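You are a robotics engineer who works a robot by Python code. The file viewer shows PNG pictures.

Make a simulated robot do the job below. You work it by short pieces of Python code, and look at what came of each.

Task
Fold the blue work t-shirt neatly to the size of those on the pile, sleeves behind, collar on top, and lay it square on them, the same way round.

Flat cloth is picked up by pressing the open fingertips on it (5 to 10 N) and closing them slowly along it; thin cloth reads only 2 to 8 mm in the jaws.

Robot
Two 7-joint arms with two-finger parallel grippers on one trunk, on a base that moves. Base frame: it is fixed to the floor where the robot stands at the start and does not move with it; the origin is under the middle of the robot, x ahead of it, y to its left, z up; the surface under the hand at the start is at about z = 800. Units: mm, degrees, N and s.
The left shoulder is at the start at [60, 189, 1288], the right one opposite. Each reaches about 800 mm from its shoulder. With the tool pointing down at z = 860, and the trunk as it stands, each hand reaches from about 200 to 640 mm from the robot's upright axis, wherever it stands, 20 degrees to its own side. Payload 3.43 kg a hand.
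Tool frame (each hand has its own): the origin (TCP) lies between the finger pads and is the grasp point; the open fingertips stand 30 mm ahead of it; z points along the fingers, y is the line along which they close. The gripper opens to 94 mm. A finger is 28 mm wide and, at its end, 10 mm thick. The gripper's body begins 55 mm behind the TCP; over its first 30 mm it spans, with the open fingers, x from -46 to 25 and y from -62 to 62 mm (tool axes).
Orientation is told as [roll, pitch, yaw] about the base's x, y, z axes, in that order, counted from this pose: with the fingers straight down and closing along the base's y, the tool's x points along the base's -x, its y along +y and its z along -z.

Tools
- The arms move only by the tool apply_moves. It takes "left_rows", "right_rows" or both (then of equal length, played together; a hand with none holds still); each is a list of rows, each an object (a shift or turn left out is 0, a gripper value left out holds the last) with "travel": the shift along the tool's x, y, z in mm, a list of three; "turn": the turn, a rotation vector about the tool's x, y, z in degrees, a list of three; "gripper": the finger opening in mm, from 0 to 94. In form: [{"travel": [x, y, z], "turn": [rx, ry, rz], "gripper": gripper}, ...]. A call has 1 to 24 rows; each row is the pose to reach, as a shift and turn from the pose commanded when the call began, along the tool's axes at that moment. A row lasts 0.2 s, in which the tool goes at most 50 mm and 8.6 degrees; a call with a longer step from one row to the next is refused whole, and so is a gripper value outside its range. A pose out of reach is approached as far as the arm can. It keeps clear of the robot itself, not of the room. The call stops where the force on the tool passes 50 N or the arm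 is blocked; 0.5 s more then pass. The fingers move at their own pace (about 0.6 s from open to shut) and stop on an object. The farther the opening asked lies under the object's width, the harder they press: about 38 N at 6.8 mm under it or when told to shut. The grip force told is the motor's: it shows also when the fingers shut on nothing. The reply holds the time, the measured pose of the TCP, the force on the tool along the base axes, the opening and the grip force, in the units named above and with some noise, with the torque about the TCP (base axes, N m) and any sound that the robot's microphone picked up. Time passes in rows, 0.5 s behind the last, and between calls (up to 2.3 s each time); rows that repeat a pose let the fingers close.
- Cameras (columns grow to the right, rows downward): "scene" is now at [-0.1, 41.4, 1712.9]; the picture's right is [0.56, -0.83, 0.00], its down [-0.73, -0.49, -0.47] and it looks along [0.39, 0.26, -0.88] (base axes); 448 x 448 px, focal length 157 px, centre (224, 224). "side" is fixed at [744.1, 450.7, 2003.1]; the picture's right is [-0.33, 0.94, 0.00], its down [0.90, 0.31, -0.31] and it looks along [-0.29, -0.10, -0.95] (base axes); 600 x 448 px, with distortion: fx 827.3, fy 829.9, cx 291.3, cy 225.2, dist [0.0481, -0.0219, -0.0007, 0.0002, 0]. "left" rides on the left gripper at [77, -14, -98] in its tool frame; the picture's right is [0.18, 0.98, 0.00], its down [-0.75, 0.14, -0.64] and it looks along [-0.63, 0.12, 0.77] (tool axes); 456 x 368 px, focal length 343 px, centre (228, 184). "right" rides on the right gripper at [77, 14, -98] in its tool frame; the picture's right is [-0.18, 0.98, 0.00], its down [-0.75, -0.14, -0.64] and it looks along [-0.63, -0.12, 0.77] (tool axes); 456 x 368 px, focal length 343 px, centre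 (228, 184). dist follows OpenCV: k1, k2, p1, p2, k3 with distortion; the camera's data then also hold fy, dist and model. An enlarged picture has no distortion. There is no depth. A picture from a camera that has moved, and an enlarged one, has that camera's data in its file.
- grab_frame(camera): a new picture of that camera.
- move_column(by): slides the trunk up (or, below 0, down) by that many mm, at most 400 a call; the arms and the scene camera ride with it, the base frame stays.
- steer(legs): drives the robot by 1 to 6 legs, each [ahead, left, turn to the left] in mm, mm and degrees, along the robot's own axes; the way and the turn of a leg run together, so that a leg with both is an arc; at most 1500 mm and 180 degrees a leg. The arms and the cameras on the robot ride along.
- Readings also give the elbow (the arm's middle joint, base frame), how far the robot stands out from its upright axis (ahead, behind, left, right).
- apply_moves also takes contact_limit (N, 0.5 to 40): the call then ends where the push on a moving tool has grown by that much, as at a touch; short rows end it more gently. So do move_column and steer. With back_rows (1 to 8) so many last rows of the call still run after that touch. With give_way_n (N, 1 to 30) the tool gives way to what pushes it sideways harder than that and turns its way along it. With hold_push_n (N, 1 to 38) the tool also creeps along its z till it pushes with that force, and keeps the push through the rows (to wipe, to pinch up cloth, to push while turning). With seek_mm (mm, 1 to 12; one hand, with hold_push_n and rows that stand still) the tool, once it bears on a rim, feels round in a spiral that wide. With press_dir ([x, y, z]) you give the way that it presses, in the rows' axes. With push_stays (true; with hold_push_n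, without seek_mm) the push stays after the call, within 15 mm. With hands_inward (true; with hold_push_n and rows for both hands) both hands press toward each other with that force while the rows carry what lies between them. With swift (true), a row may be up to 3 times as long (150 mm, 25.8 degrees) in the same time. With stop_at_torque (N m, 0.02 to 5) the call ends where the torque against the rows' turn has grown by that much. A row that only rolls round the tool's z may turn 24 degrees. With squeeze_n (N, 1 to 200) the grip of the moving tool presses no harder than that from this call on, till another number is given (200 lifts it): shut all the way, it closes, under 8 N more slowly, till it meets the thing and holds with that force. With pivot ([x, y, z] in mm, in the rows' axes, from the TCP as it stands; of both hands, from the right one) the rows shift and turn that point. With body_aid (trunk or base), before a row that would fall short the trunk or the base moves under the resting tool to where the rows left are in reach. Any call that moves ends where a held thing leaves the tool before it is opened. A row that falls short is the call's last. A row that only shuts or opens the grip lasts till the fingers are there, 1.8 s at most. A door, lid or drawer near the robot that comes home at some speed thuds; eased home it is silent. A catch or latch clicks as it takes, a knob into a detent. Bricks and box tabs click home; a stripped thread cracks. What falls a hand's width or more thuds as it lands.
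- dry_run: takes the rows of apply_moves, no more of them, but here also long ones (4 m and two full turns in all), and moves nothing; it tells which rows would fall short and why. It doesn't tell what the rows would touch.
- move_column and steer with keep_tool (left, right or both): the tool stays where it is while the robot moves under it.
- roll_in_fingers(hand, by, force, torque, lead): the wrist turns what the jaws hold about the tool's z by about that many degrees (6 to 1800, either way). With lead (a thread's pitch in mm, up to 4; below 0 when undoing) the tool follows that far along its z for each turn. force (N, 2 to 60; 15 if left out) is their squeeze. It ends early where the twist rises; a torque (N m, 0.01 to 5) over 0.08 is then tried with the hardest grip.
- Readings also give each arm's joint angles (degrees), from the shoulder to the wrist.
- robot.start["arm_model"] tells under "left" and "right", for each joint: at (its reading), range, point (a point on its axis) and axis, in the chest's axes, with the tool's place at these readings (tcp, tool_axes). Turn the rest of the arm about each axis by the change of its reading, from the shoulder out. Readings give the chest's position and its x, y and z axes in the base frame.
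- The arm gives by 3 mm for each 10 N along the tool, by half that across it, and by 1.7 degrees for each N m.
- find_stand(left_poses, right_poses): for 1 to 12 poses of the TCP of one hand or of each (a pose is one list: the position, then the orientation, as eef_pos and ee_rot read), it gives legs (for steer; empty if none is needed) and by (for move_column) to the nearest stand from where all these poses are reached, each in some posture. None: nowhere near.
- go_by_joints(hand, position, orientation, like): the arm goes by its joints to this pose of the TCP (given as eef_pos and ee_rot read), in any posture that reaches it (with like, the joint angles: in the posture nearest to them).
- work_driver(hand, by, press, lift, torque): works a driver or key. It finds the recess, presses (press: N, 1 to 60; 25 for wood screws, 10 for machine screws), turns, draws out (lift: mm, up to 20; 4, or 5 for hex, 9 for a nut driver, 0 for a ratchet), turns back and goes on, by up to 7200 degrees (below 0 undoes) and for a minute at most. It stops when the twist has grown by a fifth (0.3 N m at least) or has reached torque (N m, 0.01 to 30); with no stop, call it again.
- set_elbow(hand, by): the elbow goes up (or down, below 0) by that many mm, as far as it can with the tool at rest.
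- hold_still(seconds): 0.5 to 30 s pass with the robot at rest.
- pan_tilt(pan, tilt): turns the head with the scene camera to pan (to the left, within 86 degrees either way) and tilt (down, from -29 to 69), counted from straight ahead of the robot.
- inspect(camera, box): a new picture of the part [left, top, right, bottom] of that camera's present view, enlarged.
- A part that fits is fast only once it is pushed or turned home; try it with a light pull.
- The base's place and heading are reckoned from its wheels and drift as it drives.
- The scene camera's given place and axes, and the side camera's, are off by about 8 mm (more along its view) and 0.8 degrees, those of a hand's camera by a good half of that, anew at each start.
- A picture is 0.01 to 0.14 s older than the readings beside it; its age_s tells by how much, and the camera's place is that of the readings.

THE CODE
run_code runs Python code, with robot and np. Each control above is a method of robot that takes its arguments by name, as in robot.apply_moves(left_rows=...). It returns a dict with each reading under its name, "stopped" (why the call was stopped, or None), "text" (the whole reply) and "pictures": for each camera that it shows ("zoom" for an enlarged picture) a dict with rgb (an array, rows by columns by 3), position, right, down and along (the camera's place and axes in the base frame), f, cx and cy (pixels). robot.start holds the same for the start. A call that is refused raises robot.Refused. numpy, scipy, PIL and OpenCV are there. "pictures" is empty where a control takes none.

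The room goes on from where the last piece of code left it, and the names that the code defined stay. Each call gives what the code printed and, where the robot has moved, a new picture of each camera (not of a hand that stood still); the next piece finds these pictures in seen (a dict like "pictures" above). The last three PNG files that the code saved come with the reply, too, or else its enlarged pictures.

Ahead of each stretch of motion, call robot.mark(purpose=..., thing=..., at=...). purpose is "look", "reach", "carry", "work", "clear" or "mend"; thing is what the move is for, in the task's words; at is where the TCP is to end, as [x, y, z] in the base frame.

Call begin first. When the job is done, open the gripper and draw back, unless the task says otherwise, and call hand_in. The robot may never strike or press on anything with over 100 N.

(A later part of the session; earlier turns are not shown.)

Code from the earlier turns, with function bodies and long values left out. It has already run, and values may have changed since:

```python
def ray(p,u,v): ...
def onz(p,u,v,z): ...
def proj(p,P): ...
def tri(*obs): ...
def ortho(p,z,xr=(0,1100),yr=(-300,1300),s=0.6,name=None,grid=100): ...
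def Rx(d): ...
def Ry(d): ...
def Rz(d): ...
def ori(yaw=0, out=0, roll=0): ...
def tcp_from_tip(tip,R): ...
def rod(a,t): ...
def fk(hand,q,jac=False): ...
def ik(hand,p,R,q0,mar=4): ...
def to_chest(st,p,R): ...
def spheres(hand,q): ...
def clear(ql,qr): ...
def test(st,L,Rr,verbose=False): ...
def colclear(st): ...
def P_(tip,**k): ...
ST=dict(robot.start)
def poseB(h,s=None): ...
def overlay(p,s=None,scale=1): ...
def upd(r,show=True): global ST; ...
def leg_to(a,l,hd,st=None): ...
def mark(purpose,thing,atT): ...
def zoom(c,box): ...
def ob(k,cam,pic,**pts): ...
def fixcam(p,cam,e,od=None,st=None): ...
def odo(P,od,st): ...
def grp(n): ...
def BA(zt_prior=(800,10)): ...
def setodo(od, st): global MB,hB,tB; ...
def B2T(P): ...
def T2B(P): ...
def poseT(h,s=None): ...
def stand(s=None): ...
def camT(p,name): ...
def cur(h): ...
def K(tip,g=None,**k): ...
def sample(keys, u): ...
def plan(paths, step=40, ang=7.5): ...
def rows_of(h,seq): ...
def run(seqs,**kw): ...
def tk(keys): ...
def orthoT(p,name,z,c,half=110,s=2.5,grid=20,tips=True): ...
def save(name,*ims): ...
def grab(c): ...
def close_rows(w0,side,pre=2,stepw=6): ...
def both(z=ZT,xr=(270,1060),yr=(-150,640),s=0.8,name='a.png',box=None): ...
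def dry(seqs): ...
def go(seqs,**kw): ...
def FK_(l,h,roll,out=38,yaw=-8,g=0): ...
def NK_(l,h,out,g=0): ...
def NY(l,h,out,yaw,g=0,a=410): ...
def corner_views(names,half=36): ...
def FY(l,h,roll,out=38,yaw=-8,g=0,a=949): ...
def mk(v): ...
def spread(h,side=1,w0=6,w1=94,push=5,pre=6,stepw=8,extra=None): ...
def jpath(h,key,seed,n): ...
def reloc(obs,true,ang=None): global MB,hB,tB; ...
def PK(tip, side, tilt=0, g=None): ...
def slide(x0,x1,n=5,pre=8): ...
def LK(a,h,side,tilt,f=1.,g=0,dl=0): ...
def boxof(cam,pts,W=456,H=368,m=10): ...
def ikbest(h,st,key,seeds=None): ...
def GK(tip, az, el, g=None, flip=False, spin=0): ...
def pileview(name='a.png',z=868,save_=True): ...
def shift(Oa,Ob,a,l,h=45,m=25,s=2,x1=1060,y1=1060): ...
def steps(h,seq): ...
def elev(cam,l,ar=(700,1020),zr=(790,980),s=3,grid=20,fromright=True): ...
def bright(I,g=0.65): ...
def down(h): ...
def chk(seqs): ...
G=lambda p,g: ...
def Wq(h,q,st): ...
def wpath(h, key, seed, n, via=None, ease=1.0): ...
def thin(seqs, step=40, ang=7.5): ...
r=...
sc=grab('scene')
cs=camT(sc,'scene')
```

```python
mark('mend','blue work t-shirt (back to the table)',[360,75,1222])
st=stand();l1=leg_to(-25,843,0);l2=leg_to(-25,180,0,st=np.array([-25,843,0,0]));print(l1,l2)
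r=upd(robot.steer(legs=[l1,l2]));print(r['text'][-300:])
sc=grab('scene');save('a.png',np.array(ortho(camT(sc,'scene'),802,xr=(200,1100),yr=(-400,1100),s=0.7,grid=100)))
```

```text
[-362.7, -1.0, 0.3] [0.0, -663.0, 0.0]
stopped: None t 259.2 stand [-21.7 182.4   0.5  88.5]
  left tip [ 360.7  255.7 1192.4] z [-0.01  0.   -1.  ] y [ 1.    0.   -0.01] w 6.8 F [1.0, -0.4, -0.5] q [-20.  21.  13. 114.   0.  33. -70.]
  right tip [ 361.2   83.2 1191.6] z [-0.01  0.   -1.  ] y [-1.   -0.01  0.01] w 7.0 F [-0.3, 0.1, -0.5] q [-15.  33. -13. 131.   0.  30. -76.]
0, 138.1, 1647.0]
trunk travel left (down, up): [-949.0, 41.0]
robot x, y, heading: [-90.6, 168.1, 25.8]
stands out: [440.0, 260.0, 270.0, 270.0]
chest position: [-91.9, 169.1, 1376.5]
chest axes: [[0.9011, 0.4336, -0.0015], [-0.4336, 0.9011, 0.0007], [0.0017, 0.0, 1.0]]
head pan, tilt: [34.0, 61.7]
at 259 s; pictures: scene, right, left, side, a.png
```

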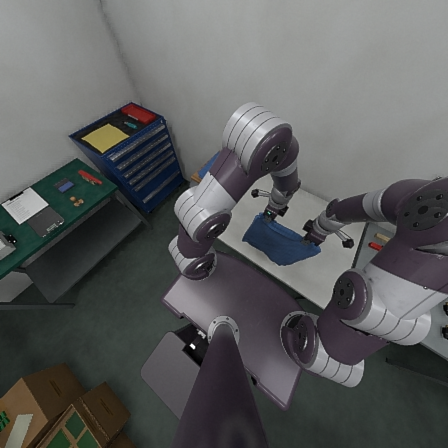

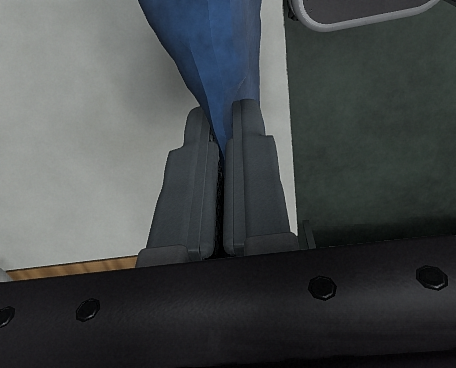

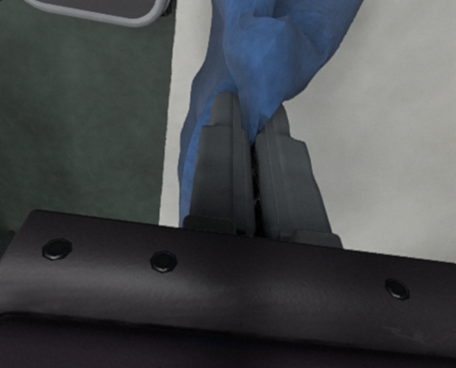

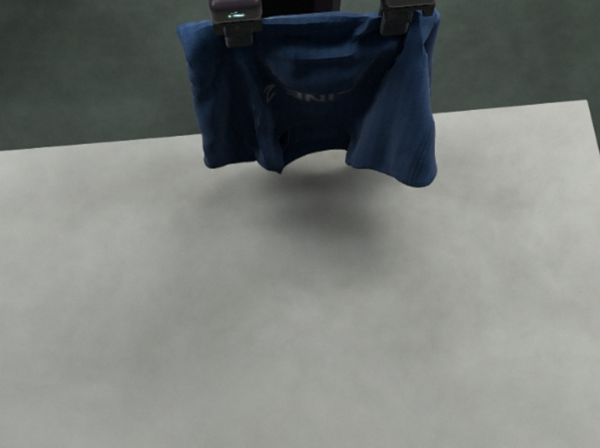

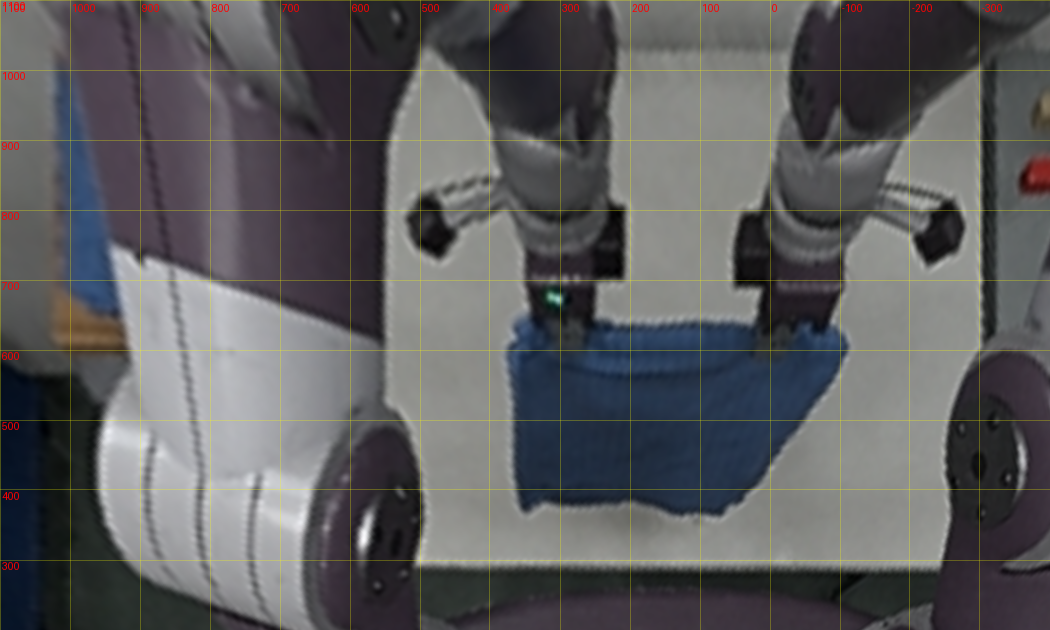

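```python
def prof(st,keys,seed=None):
    q={h:np.array(ST[h+'_joint angles']) if seed is None else np.array(seed[h],float) for h in('left','right')}
    for i in range(len(next(iter(keys.values())))):
        s=''
        for h in keys:
            k=keys[h][i];q[h],e=ik(h,*to_chest(st,*tk([k])[0]),q[h]);s+=f'{h[0]} {k[0].round()} {q[h].round()} e{e:.0f} | '
        print(s,np.round(clear(q['left'],q['right'])))
c=172
st=np.array([205,182,0,88.])
path=[(600,1192,0),(720,1185,8),(850,1178,24),(958,1168,44),(880,1095,28),(800,1015,14),(715,925,4),(660,865,0),(622,828,0)]
prof(st,dict(left=[PK([a,c+86,z],1,t,0) for a,z,t in path],right=[PK([a,c-86,z],-1,t,0) for a,z,t in path]))
st=np.array([205,182,0,-120.])
for out in(25,35):
  prof(st,dict(left=[K([905,c+105,808],yaw=-8,out=out)],right=[K([905,c-105,808],yaw=8,out=out)]),seed=dict(left=[0,60,20,60,0,20,0],right=[0,60,20,60,0,20,0]))
sd=grab('side');cd=camT(sd,'side');z=zoom('side',[160,0,460,224]);save('a.png',bright(z['rgb']))
```

```text
l [ 600.  258. 1192.] [-18.  22.  12. 113.   0.  33. -72.] e0 | r [ 600.   86. 1192.] [-16.  35. -14. 128.  -0.  31. -74.] e0 |  [ 76. 187.]
l [ 720.  258. 1185.] [-15.  36.   8.  93.  -3.  35. -73.] e0 | r [ 720.   86. 1185.] [-13.  48. -17. 108.  -3.  33. -75.] e0 |  [ 76. 286.]
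l [ 850.  258. 1178.] [-13.  51.   5.  74. -11.  27. -68.] e0 | r [ 850.   86. 1178.] [-11.  62. -19.  88. -10.  26. -71.] e0 |  [ 76. 262.]
l [ 958.  258. 1168.] [-12.  64.   7.  55. -37.  13. -45.] e0 | r [ 958.   86. 1168.] [-10.  77. -22.  73. -39.  11. -45.] e0 |  [ 76. 232.]
l [ 880.  258. 1095.] [-12.  65.   4.  67. -19.  18. -61.] e0 | r [ 880.   86. 1095.] [-11.  73. -15.  79. -18.  16. -63.] e0 |  [ 76. 234.]
l [ 800.  258. 1015.] [-13.  68.   6.  71.  -8.  21. -69.] e0 | r [ 800.   86. 1015.] [-11.  76. -12.  82.  -8.  19. -71.] e0 |  [ 76. 223.]
l [715. 258. 925.] [-14.  75.  10.  73.  -3.  18. -73.] e0 | r [715.  86. 925.] [-12.  83.  -7.  84.  -3.  16. -75.] e0 |  [ 76. 201.]
l [660. 258. 865.] [-16.  81.  13.  72.   0.  14. -75.] e0 | r [660.  86. 865.] [-13.  89.  -5.  84.  -0.  11. -76.] e0 |  [ 76. 183.]
l [622. 258. 828.] [-17.  85.  16.  72.   1.   7. -74.] e0 | r [622.  86. 828.] [-15.  93.  -2.  85.  -1.   4. -75.] e0 |  [ 76. 170.]
l [905. 277. 808.] [-8. 80.  9. 39. -0. 27.  0.] e0 | r [905.  67. 808.] [-6. 79. 10. 40.  1. 26. -3.] e0 |  [ 75. 198.]
l [905. 277. 808.] [-8. 72. 18. 49. -0.  6.  0.] e0 | r [905.  67. 808.] [-6. 71. 20. 48.  7.  6. -9.] e0 |  [ 79. 200.]
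at 261 s; pictures: a.png
```

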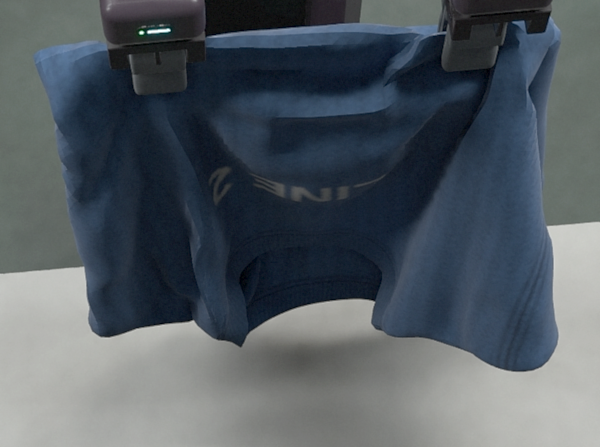

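```python
mark('mend','blue work t-shirt (lay on the table, collar far)',[625,86,862])
r=upd(robot.steer(legs=[leg_to(205,182,0)]))
if not r['stopped']:
    path=[(720,1187,8),(850,1180,22),(930,1174,37),(955,1166,42),(935,1142,37),(880,1092,27),(800,1015,14),(715,928,4),(662,868,0),(622,832,0)]
    r=go(plan(dict(left=[PK([a,c+86,z],1,t,0) for a,z,t in path],right=[PK([a,c-86,z],-1,t,0) for a,z,t in path]),step=34))
    zz=both(z=812,xr=(500,1040),yr=(-100,440),s=1.2)
```

```text
stopped: None t 263.3 stand [205.5 184.    0.2  88.5]
  left tip [ 591.5  252.3 1191.6] z [-0.01  0.   -1.  ] y [ 1.   -0.01 -0.01] w 6.8 F [0.8, -0.6, -0.5] q [-20.  21.  13. 114.   0.  33. -70.]
  right tip [ 590.    79.9 1190.9] z [-0.01  0.   -1.  ] y [-1.    0.    0.01] w 7.0 F [-0.6, 0.6, -0.6] q [-15.  33. -13. 131.   0.  30. -76.]
29 rows; every row is in reach
stopped: None t 271.2 stand [205.5 184.    0.2  88.6]
  left tip [623.1 256.6 830.8] z [ 0.   -0.01 -1.  ] y [1.   0.01 0.  ] w 6.5 F [0.5, 0.3, 0.3] q [-18.  82.  21.  69.   2.   8. -73.]
  right tip [621.4  85.9 832.7] z [-0.  0. -1.] y [-1.  0.  0.] w 6.7 F [-0.3, 0.4, 0.1] q [-14.  88.   5.  82.  -0.   4. -76.]
at 271 s; pictures: scene, right, left, side, a.png
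```

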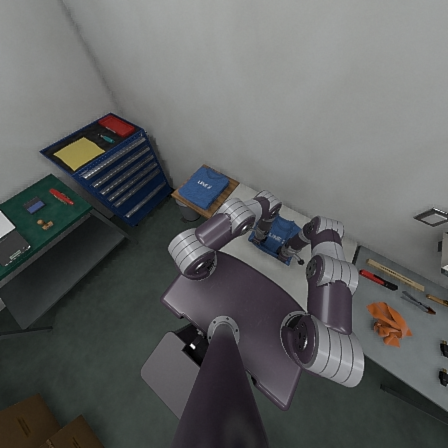

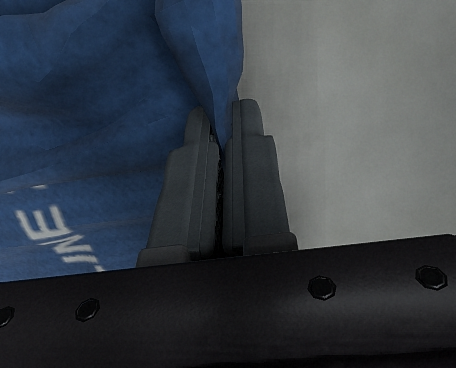

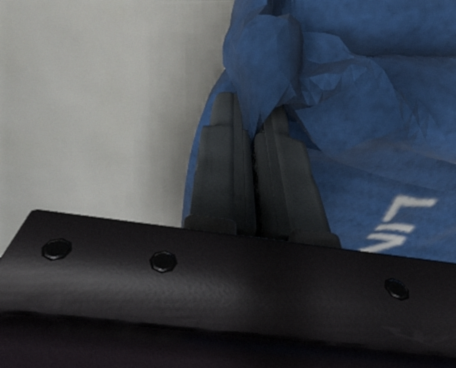

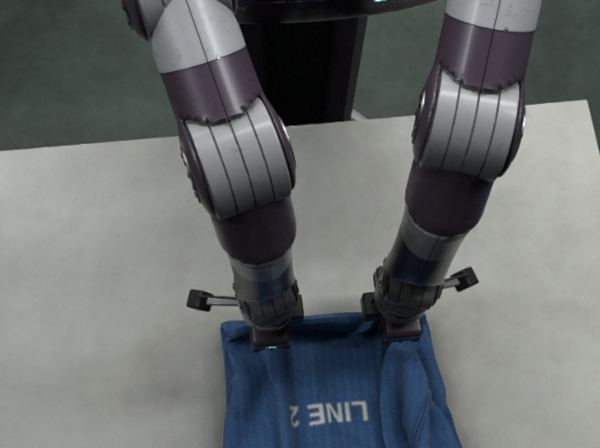

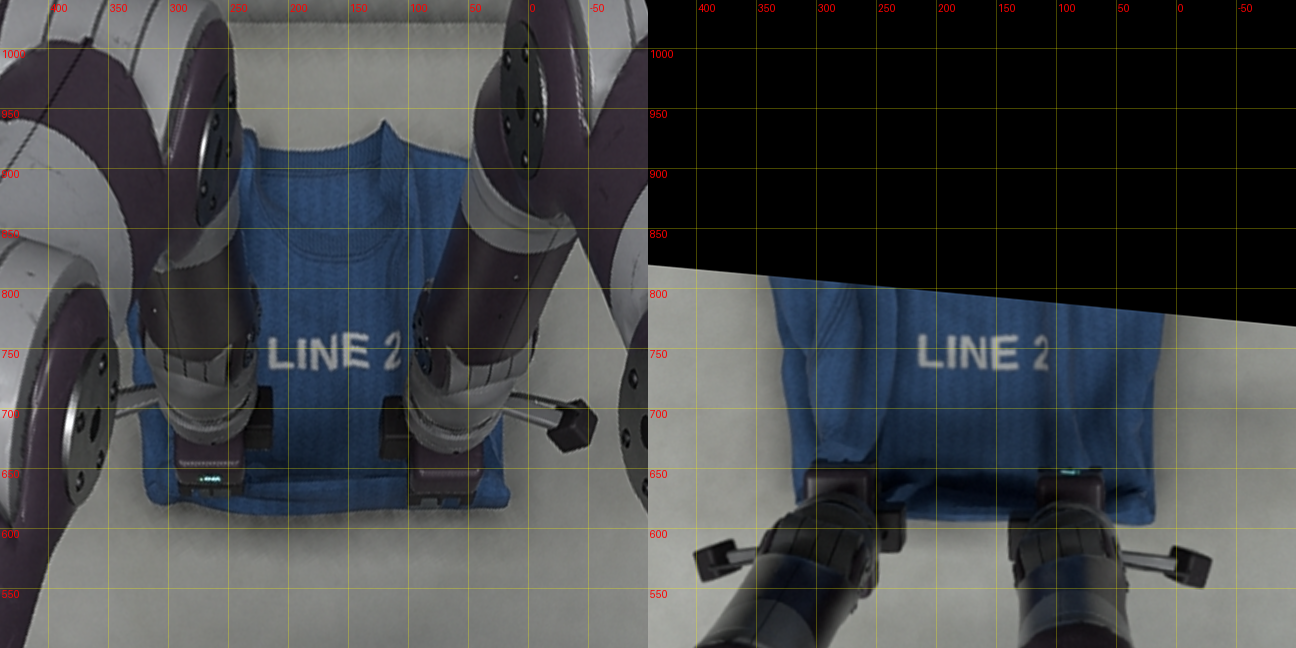

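```python
mark('mend','blue work t-shirt (shoulders, to open the half fold)',[835,20,950])
S1={h:[PK([621,c+86*s,832],s,0,36)] for h,s in(('left',1),('right',-1))}
P=plan(dict(left=[PK([621,c+88,880],1,0,36),K([720,c+130,1030],40,yaw=-55,out=3),K([850,c+160,1125],40,yaw=-4,out=26)],right=[PK([621,c-88,880],-1,0,36),K([720,c-130,1030],40,yaw=55,out=3),K([850,c-160,1125],40,yaw=4,out=26)]))
S={h:S1[h]+[(a,b,max(36,g)) for a,b,g in P[h]] for h in P}
r=go(S)
if r and not r['stopped']:
    r=upd(robot.move_column(by=-200))
    zz=both(z=812,xr=(500,1040),yr=(-100,440),s=1.2)
    save('b.png',orthoT(grab('left'),'left',815,(880,290),half=110,s=2.2),orthoT(grab('right'),'right',815,(880,50),half=110,s=2.2))
```

```text
16 rows; every row is in reach
stopped: None t 275.2 stand [205.5 184.    0.2  88.6]
  left tip [ 850.   331.5 1126.1] z [ 0.44 -0.03 -0.9 ] y [ 0.07  1.   -0.  ] w 39.4 F [0.4, 0.0, -0.3] q [-4. 51. 11. 78.  0. 14. -0.]
  right tip [ 850.1   12.5 1125.8] z [ 0.44  0.03 -0.9 ] y [-0.07  1.    0.  ] w 38.7 F [0.1, 0.6, -0.7] q [-1. 58. -4. 87.  6. 13. -8.]
stopped: None t 278.8 stand [ 205.5  184.     0.2 -109.9]
  left tip [849.2 330.7 926.9] z [ 0.44 -0.03 -0.9 ] y [ 0.07  1.   -0.  ] w 39.4 F [0.6, 0.0, -0.1] q [-4. 53.  7. 81.  0. 14. -0.]
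  right tip [849.1  12.7 926.5] z [ 0.44  0.03 -0.9 ] y [-0.07  1.    0.  ] w 38.7 F [-0.1, 0.6, -0.4] q [-1. 58. -3. 86.  6. 13. -8.]
at 279 s; pictures: scene, right, left, side, a.png, b.png
```

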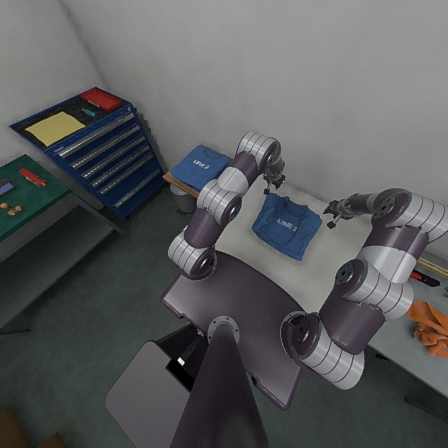

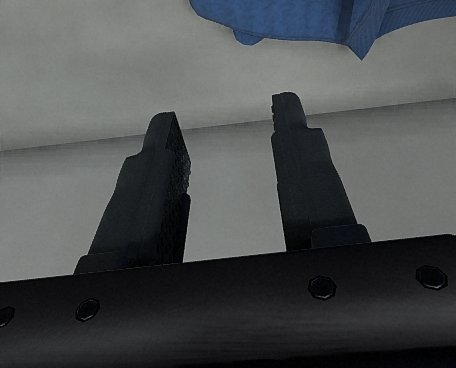

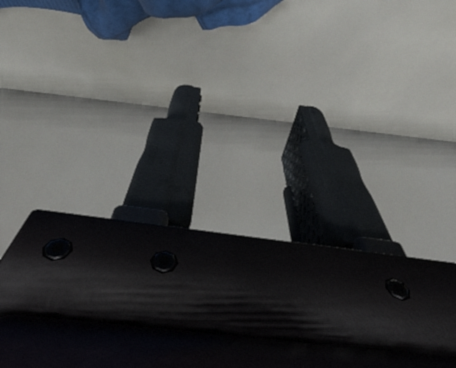

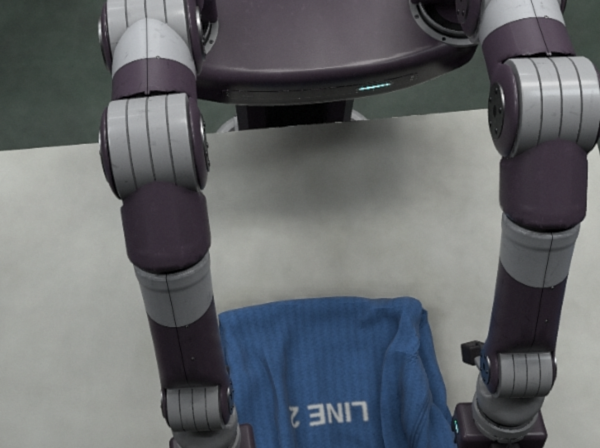

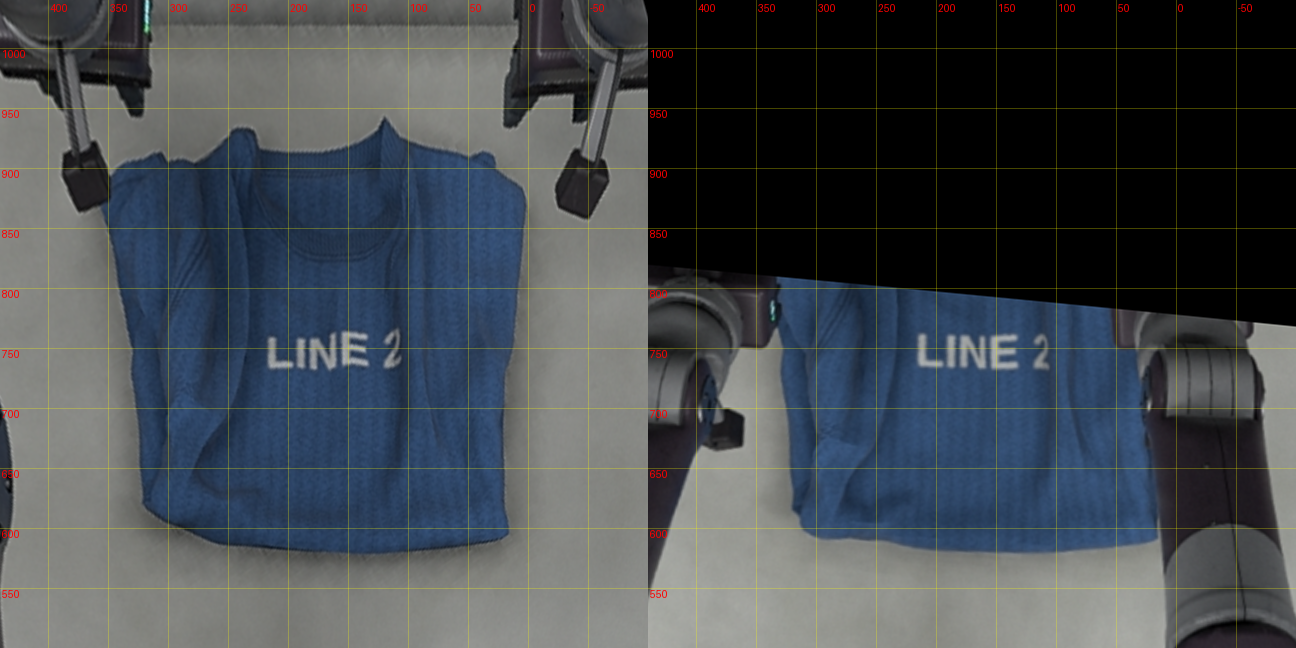

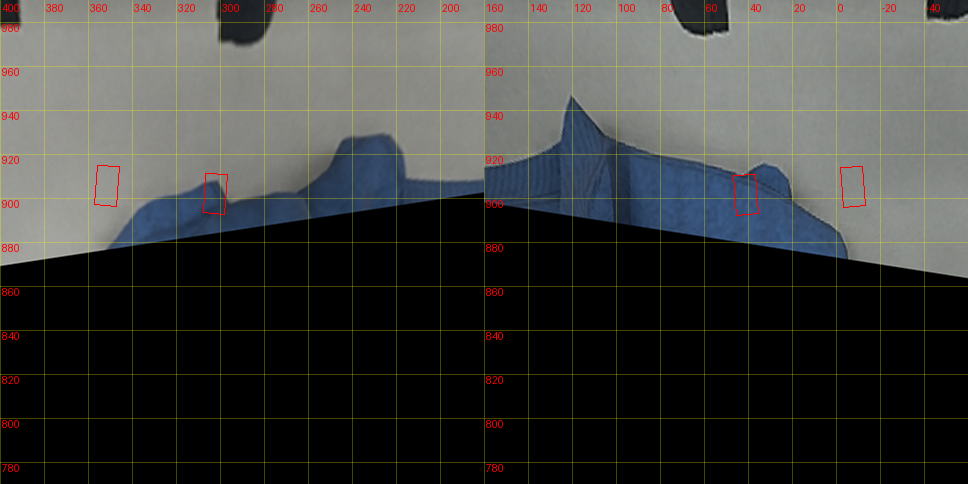

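```python
def view(c,half,z=812,name='a.png',s=2,grid=50,g=0.7):
    sc=grab('scene');uv=proj(camT(sc,'scene'),[[c[0]+i*half,c[1]+j*half,z] for i in(-1,1) for j in(-1,1)]);lo=uv.min(0);hi=uv.max(0);cc=(lo+hi)/2;hw=min(224,(hi-lo).max()/2*0.85)
    cc=np.clip(cc,hw,448-hw);zp=zoom('scene',[cc[0]-hw,cc[1]-hw,cc[0]+hw,cc[1]+hw]);q=dict(zp);q['rgb']=bright(zp['rgb'],g)
    I=orthoT(q,'scene',z,c,half=half,s=s,grid=grid,tips=False)
    if name:save(name,I)
    return I
A=view((810,280),110,z=820,name=None,s=3,grid=40);B=view((810,70),110,z=820,name=None,s=3,grid=40);save('a.png',A,B)
save('b.png',bright(zoom('side',[330,280,498,448])['rgb']))
```

```text
at 279 s; pictures: a.png, b.png
```

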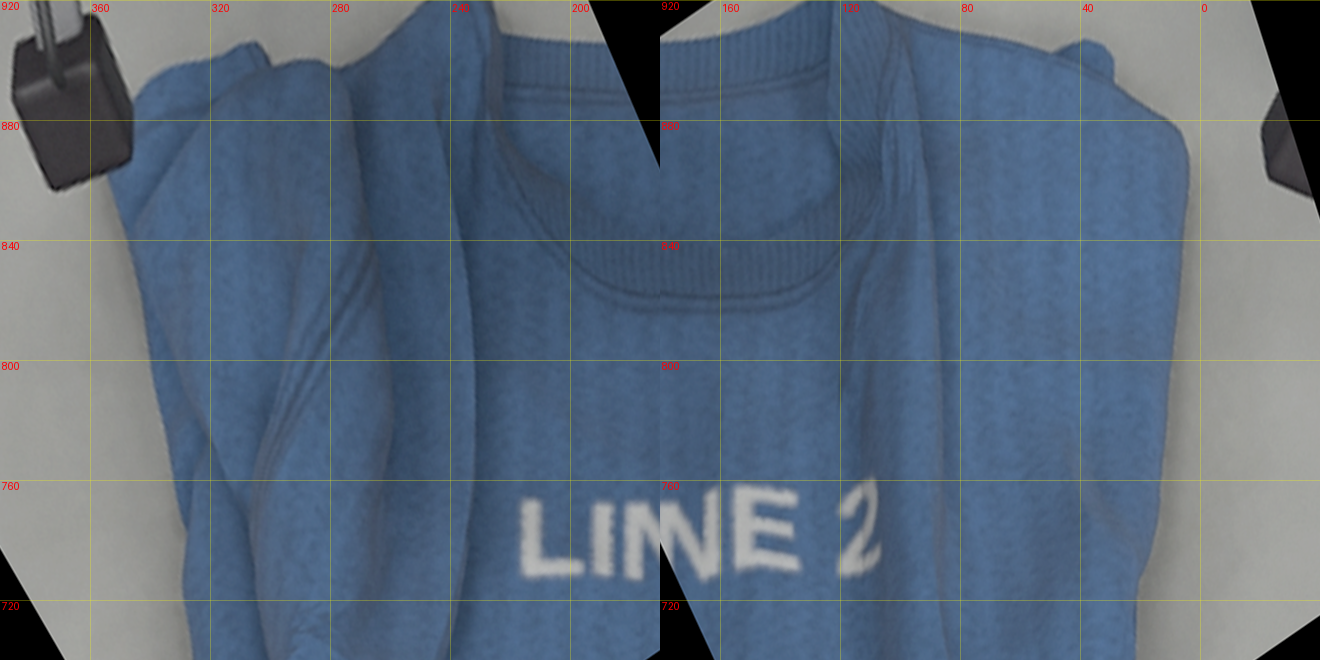

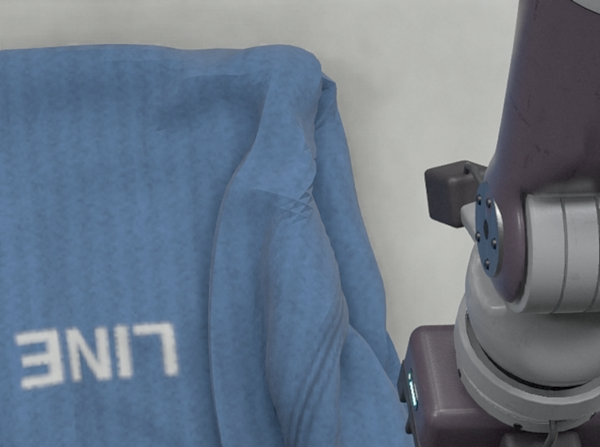

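```python
OL=dict(yaw=-6,out=26);OR=dict(yaw=6,out=26)
mark('mend','blue work t-shirt (both shoulders)',[874,62,840])
S=plan(dict(left=[K([866,291,860],44,**OL),K([879,287,821],44,**OL)],right=[K([872,58,860],40,**OR),K([886,62,820],40,**OR)]),step=25)
S['left']+=[K([879,287,821],20,**OL),K([879,287,821],0,**OL)];S['right']+=[K([886,62,818],40,**OR),K([886,62,817],40,**OR)]
r=go(S)
r=upd(robot.apply_moves(right_rows=close_rows(40,0,pre=5),hold_push_n=3,press_dir=down('right')))
r=go(plan(dict(left=[K([872,296,862],0,**OL)],right=[K([877,52,858],0,**OR)]),step=15))
view((780,175),230,z=820,s=1.6)
```

```text
8 rows; every row is in reach
stopped: None t 280.9 stand [ 205.4  184.     0.2 -109.8]
  left tip [879.6 287.5 819.4] z [ 0.44 -0.05 -0.9 ] y [0.1  0.99 0.  ] w 7.0 F [0.1, -0.1, 0.1] q [-8. 74.  5. 61. -4. 14.  6.]
  right tip [887.   62.  816.2] z [ 0.44  0.04 -0.9 ] y [-0.1   0.99 -0.  ] w 38.7 F [-0.3, 0.0, 1.2] q [-6. 80. -4. 63. -1. 14.  2.]
stopped: None t 288.6 stand [ 205.5  184.     0.2 -109.8]
  left tip [879.2 287.2 819.8] z [ 0.44 -0.05 -0.9 ] y [0.1  0.99 0.  ] w 6.8 F [0.4, 0.1, 0.3] q [-8. 74.  5. 61. -4. 14.  6.]
  right tip [886.9  61.7 815.1] z [ 0.44  0.04 -0.9 ] y [-0.1   0.99 -0.  ] w 2.5 F [0.0, 0.1, 2.5] q [-6. 80. -4. 63. -2. 14.  2.]
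4 rows; every row is in reach
stopped: None t 290.0 stand [ 205.5  184.     0.2 -110. ]
  left tip [872.7 296.2 862.2] z [ 0.44 -0.05 -0.9 ] y [0.1  0.99 0.  ] w 6.8 F [0.6, 0.0, -0.3] q [-7. 66.  6. 68. -3. 14.  4.]
  right tip [877.5  51.7 855.9] z [ 0.43  0.05 -0.9 ] y [-0.1   0.99  0.  ] w 2.5 F [0.1, 0.6, -0.5] q [-5. 71. -3. 71.  2. 14. -2.]
at 290 s; pictures: scene, right, left, side, a.png
```

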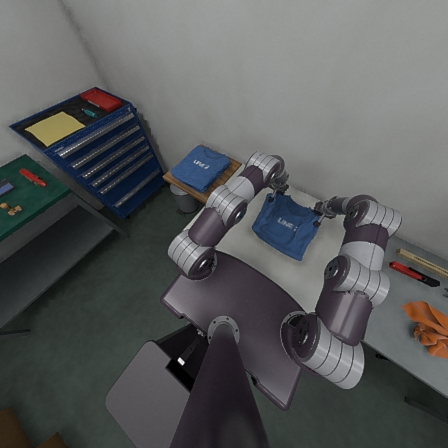

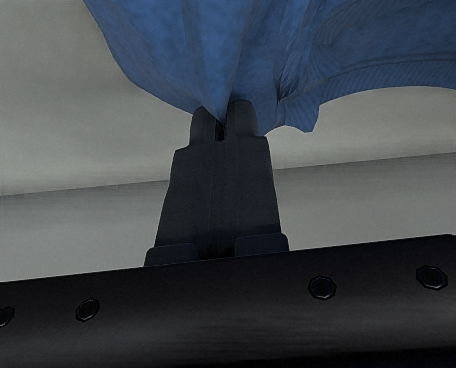

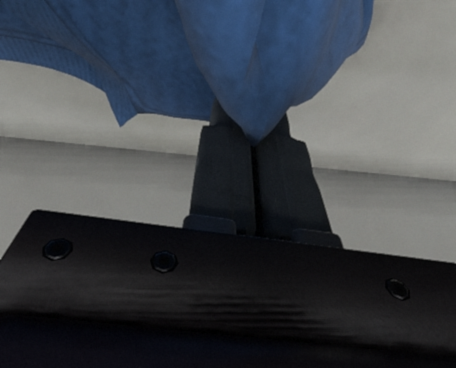

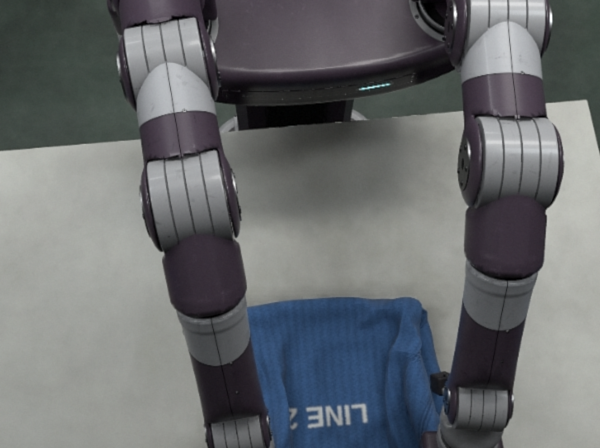

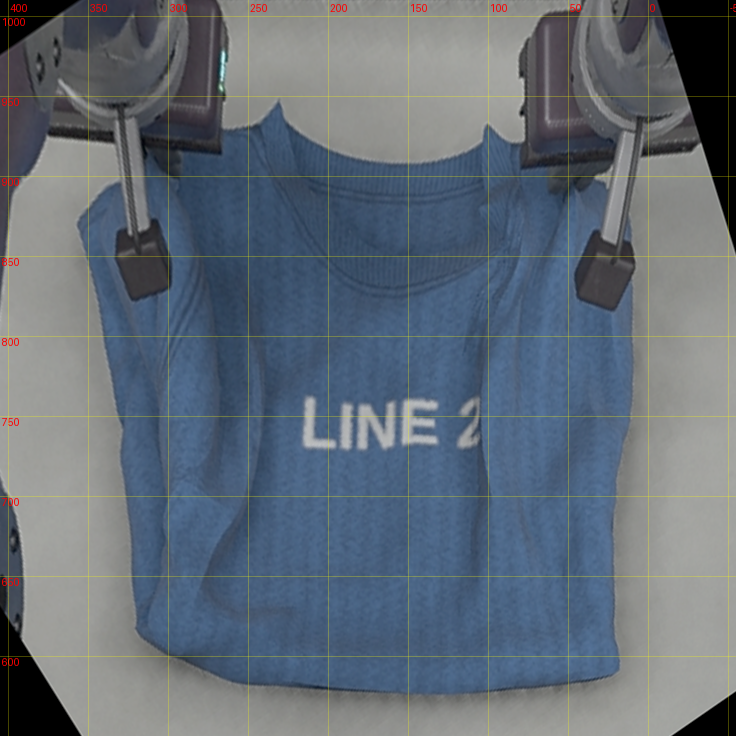

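```python
print(stand(), cur('left')[0], cur('right')[0])
mark('mend','blue work t-shirt (open the half fold)',[720,30,1070])
path=[(835,935,130,28),(790,995,137,32),(735,1042,142,38)]
r=go(plan(dict(left=[K([a-3,176+w,z],0,yaw=-7,out=t) for a,z,w,t in path],right=[K([a+3,172-w,z],0,yaw=5,out=t) for a,z,w,t in path]),step=28))
sc=grab('scene');uv=proj(camT(sc,'scene'),[720,174,930]);z=zoom('scene',[uv[0]-70,uv[1]-70,uv[0]+70,uv[1]+70]);save('a.png',bright(z['rgb']))
```

```text
[ 205.46  183.96    0.19 -110.  ] [872.67 296.17 862.24] [877.51  51.73 855.91]
10 rows; every row is in reach
stopped: None t 293.4 stand [ 205.4  184.     0.2 -111.3]
  left tip [ 730.3  317.1 1042.4] z [ 0.61 -0.07 -0.79] y [0.12 0.99 0.  ] w 6.7 F [0.4, 0.0, -0.3] q [ -7.  26.  -3. 128.   1. -10.  -1.]
  right tip [ 735.8   28.5 1043.8] z [ 0.61  0.06 -0.79] y [-0.09  1.   -0.  ] w 2.5 F [-0.2, 1.0, -0.6] q [ -4.  -4.  52.  93.  37.   2. -38.]
at 294 s; pictures: scene, right, left, side, a.png
```

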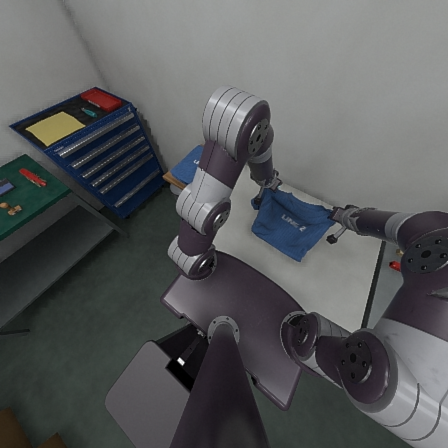

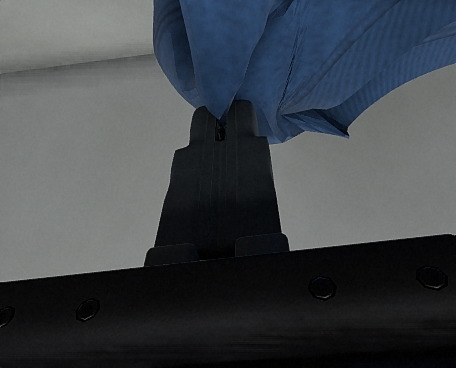

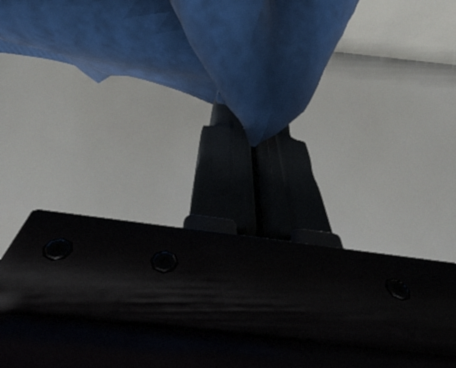

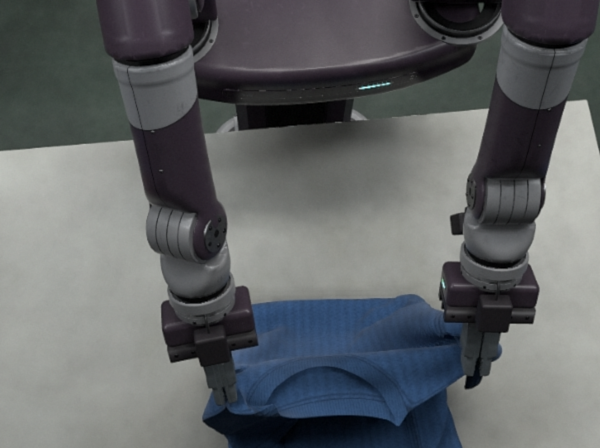

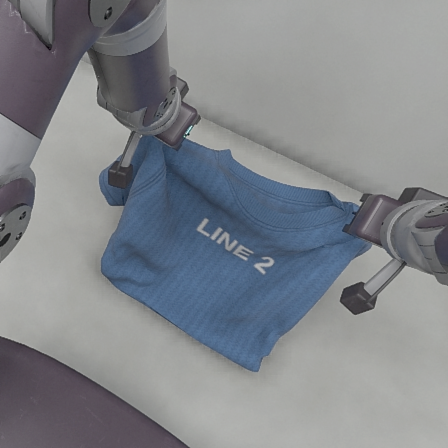

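```python
mark('mend','blue work t-shirt (open the half fold)',[430,30,1068])
r=upd(robot.steer(legs=[leg_to(-80,182,0)]))
save('a.png',bright(zoom('side',[130,120,500,448])['rgb']))
```

```text
stopped: None t 296.1 stand [ -83.1  180.6   -0.1 -111.4]
  left tip [ 445.6  316.1 1042.4] z [ 0.61 -0.07 -0.79] y [0.12 0.99 0.  ] w 6.7 F [0.8, -0.3, -0.7] q [ -7.  26.  -3. 128.   1. -10.  -1.]
  right tip [ 450.7   27.5 1043.6] z [ 0.61  0.06 -0.79] y [-0.09  1.    0.  ] w 2.5 F [0.1, 1.2, -1.0] q [ -4.  -4.  52.  93.  37.   2. -38.]
at 296 s; pictures: scene, right, left, side, a.png
```

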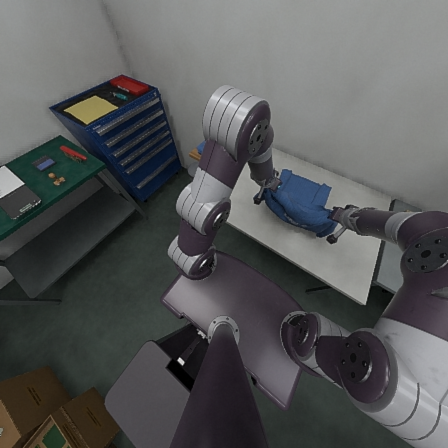

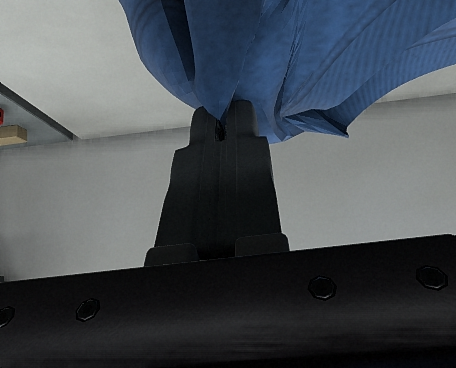

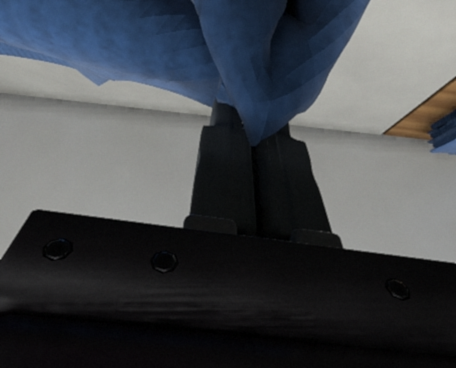

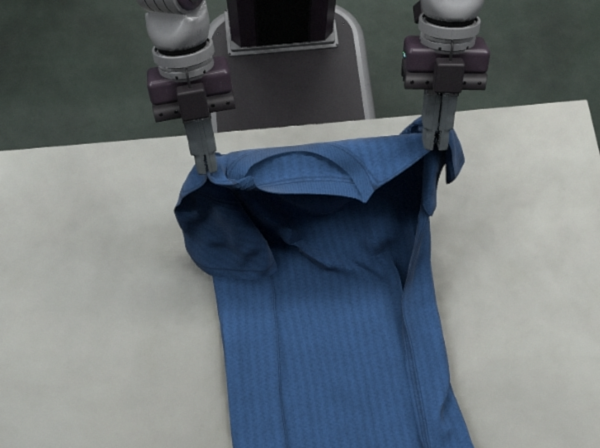

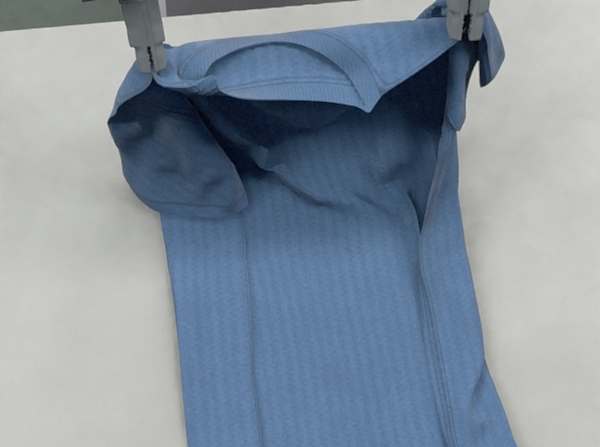

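```python
path=[(392,992,147,46),(335,915,150,56),(300,855,151,63),(286,824,151,66)]
keys=dict(left=[K([a-3,174+w,z],0,yaw=-9,out=t) for a,z,w,t in path],right=[K([a+3,172-w,z],0,yaw=7,out=t) for a,z,w,t in path])
prof(stand(),keys)
S=plan(keys,step=26);ok=dry(S)
```

```text
l [389. 321. 992.] [ -5.  29.   8. 141.  -5. -43.   0.] e0 | r [395.  25. 992.] [ -3. -14.  70. 100.  -7. -23.   4.] e0 |  [170. 136.]
l [332. 324. 915.] [ -5.  48.  27. 138.  -4. -88.  -2.] e0 | r [338.  22. 915.] [ -3.  -7.  91.  98.  -4. -57.  -0.] e0 |  [179.  42.]
l [297. 325. 855.] [  -5.   66.   38.  124.   -4. -110.   -3.] e0 | r [303.  21. 855.] [ -3.  24.  90.  89.  -4. -86.  -2.] e0 |  [184.  -4.]
l [283. 325. 824.] [  -5.   64.   56.  104.   -3. -111.   -3.] e0 | r [289.  21. 824.] [ -3.  38.  91.  79.  -4. -94.  -2.] e0 |  [184.   9.]
13 rows; left hand would fall short: row 10, 11, 12, 13 (row 10: the arm would meet the robot's body; short by 14.0 mm and 1.0 degrees; the last pose is in reach with the trunk moved by 50.0 mm; with body_aid the robot looks for a place from which the rows are in reach)
right hand would fall short: row 4, 5, 6, 7, 8, 9, 10, 11, 12, 13 (row 4: joint 2, 5 at its end (1 is at the shoulder); short by 11.0 mm and 1.0 degrees; the last pose is in reach with the trunk moved by 50.0 mm; with body_aid the robot looks for a place from which the rows are in reach)
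at 297 s; pictures: scene, side
```

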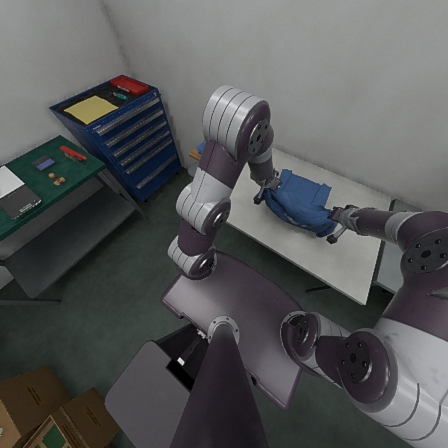

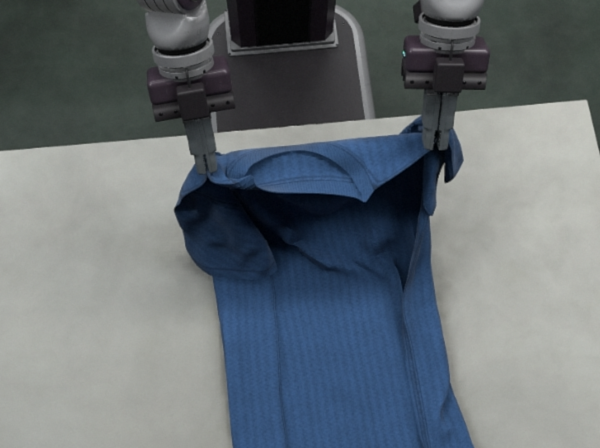

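```python
for t in(58,52,46):
    kl=K([283,325,824],0,yaw=-7,out=t);kr=K([289,21,824],0,yaw=5,out=t)
    S=thin(dict(left=wpath('left',kl,[-5,50,30,120,0,-80,0],40,via=[[325,323,975]]),right=wpath('right',kr,[-5,40,50,100,0,-70,0],40,via=[[331,23,975]])),step=24,ang=4)
    for h in S:S[h]=[(a,b,0) for a,b,g in S[h]]
    if dry(S):break
print(t,[(k[0].round().tolist(),k[1][:,2].round(2).tolist()) for k in S['right'][::2]])
```

```text
left [ -10.   65.   44.  117.    2. -104.    2.] 0.0
right [ -7.  48.  66. 102.   1. -94.   1.] 0.0
13 rows; left hand would fall short: row 11, 12, 13 (row 11: the arm would meet the robot's body; short by 9.0 mm and 1.0 degrees; the last pose is in reach with the trunk moved by 50.0 mm; with body_aid the robot looks for a place from which the rows are in reach)
right hand would fall short: row 11, 12, 13 (row 11: the arm would meet the robot's body; short by 11.0 mm and 2.0 degrees; the last pose is in reach with the trunk moved by 50.0 mm; with body_aid the robot looks for a place from which the rows are in reach)
left [ -9.  60.  42. 121.   2. -95.   2.] 0.0
right [ -7.  43.  63. 107.   1. -86.   1.] 0.0
13 rows; left hand would fall short: row 12, 13 (row 12: the arm would meet the robot's body; short by 7.0 mm and 1.0 degrees; the last pose is in reach with the trunk moved by 50.0 mm; with body_aid the robot looks for a place from which the rows are in reach)
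right hand would fall short: row 12, 13 (row 12: the arm would meet the robot's body; short by 5.0 mm and 1.0 degrees; the last pose is in reach with the trunk moved by 50.0 mm; with body_aid the robot looks for a place from which the rows are in reach)
left [ -9.  56.  39. 125.   1. -86.   1.] 0.0
right [ -6.  40.  60. 110.   1. -76.   1.] 0.0
12 rows; every row is in reach
46 [([431.0, 27.0, 1031.0], [0.62, 0.01, -0.78]), ([394.0, 25.0, 1003.0], [0.65, -0.04, -0.76]), ([362.0, 24.0, 969.0], [0.67, -0.06, -0.74]), ([335.0, 23.0, 931.0], [0.68, -0.05, -0.73]), ([313.0, 22.0, 889.0], [0.69, -0.01, -0.72]), ([296.0, 21.0, 846.0], [0.7, 0.04, -0.71])]
at 297 s; pictures: scene, side
```

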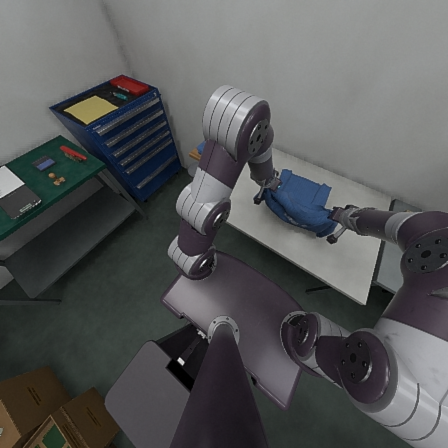

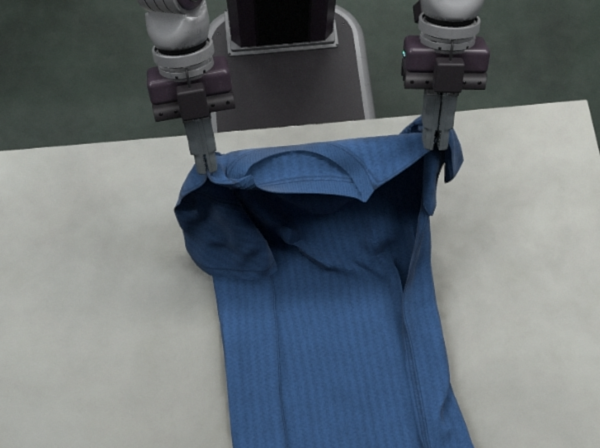

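```python
mark('mend','blue work t-shirt (lay it open, face down)',[268,20,845])
r=run(S)
def strip(name='a.png',z=808,xr=(200,1000),yr=(-150,500),s=1.0):
    return both(z=z,xr=xr,yr=yr,s=s,name=name)
strip();save('b.png',bright(zoom('side',[130,70,500,350])['rgb']))
```

```text
stopped: None t 300.6 stand [ -83.1  180.6   -0.1 -112.9]
  left tip [284.7 325.3 823.3] z [ 0.71 -0.08 -0.7 ] y [0.12 0.99 0.  ] w 6.7 F [0.7, -0.8, 0.1] q [-11.  58.  36. 127.   4. -87.   3.]
  right tip [290.2  21.4 823. ] z [ 0.72  0.06 -0.69] y [-0.08  1.   -0.  ] w 2.5 F [-0.6, 1.4, 0.0] q [ -5.  20.  84.  95.   0. -66.   0.]
at 301 s; pictures: scene, right, left, side, a.png, b.png
```

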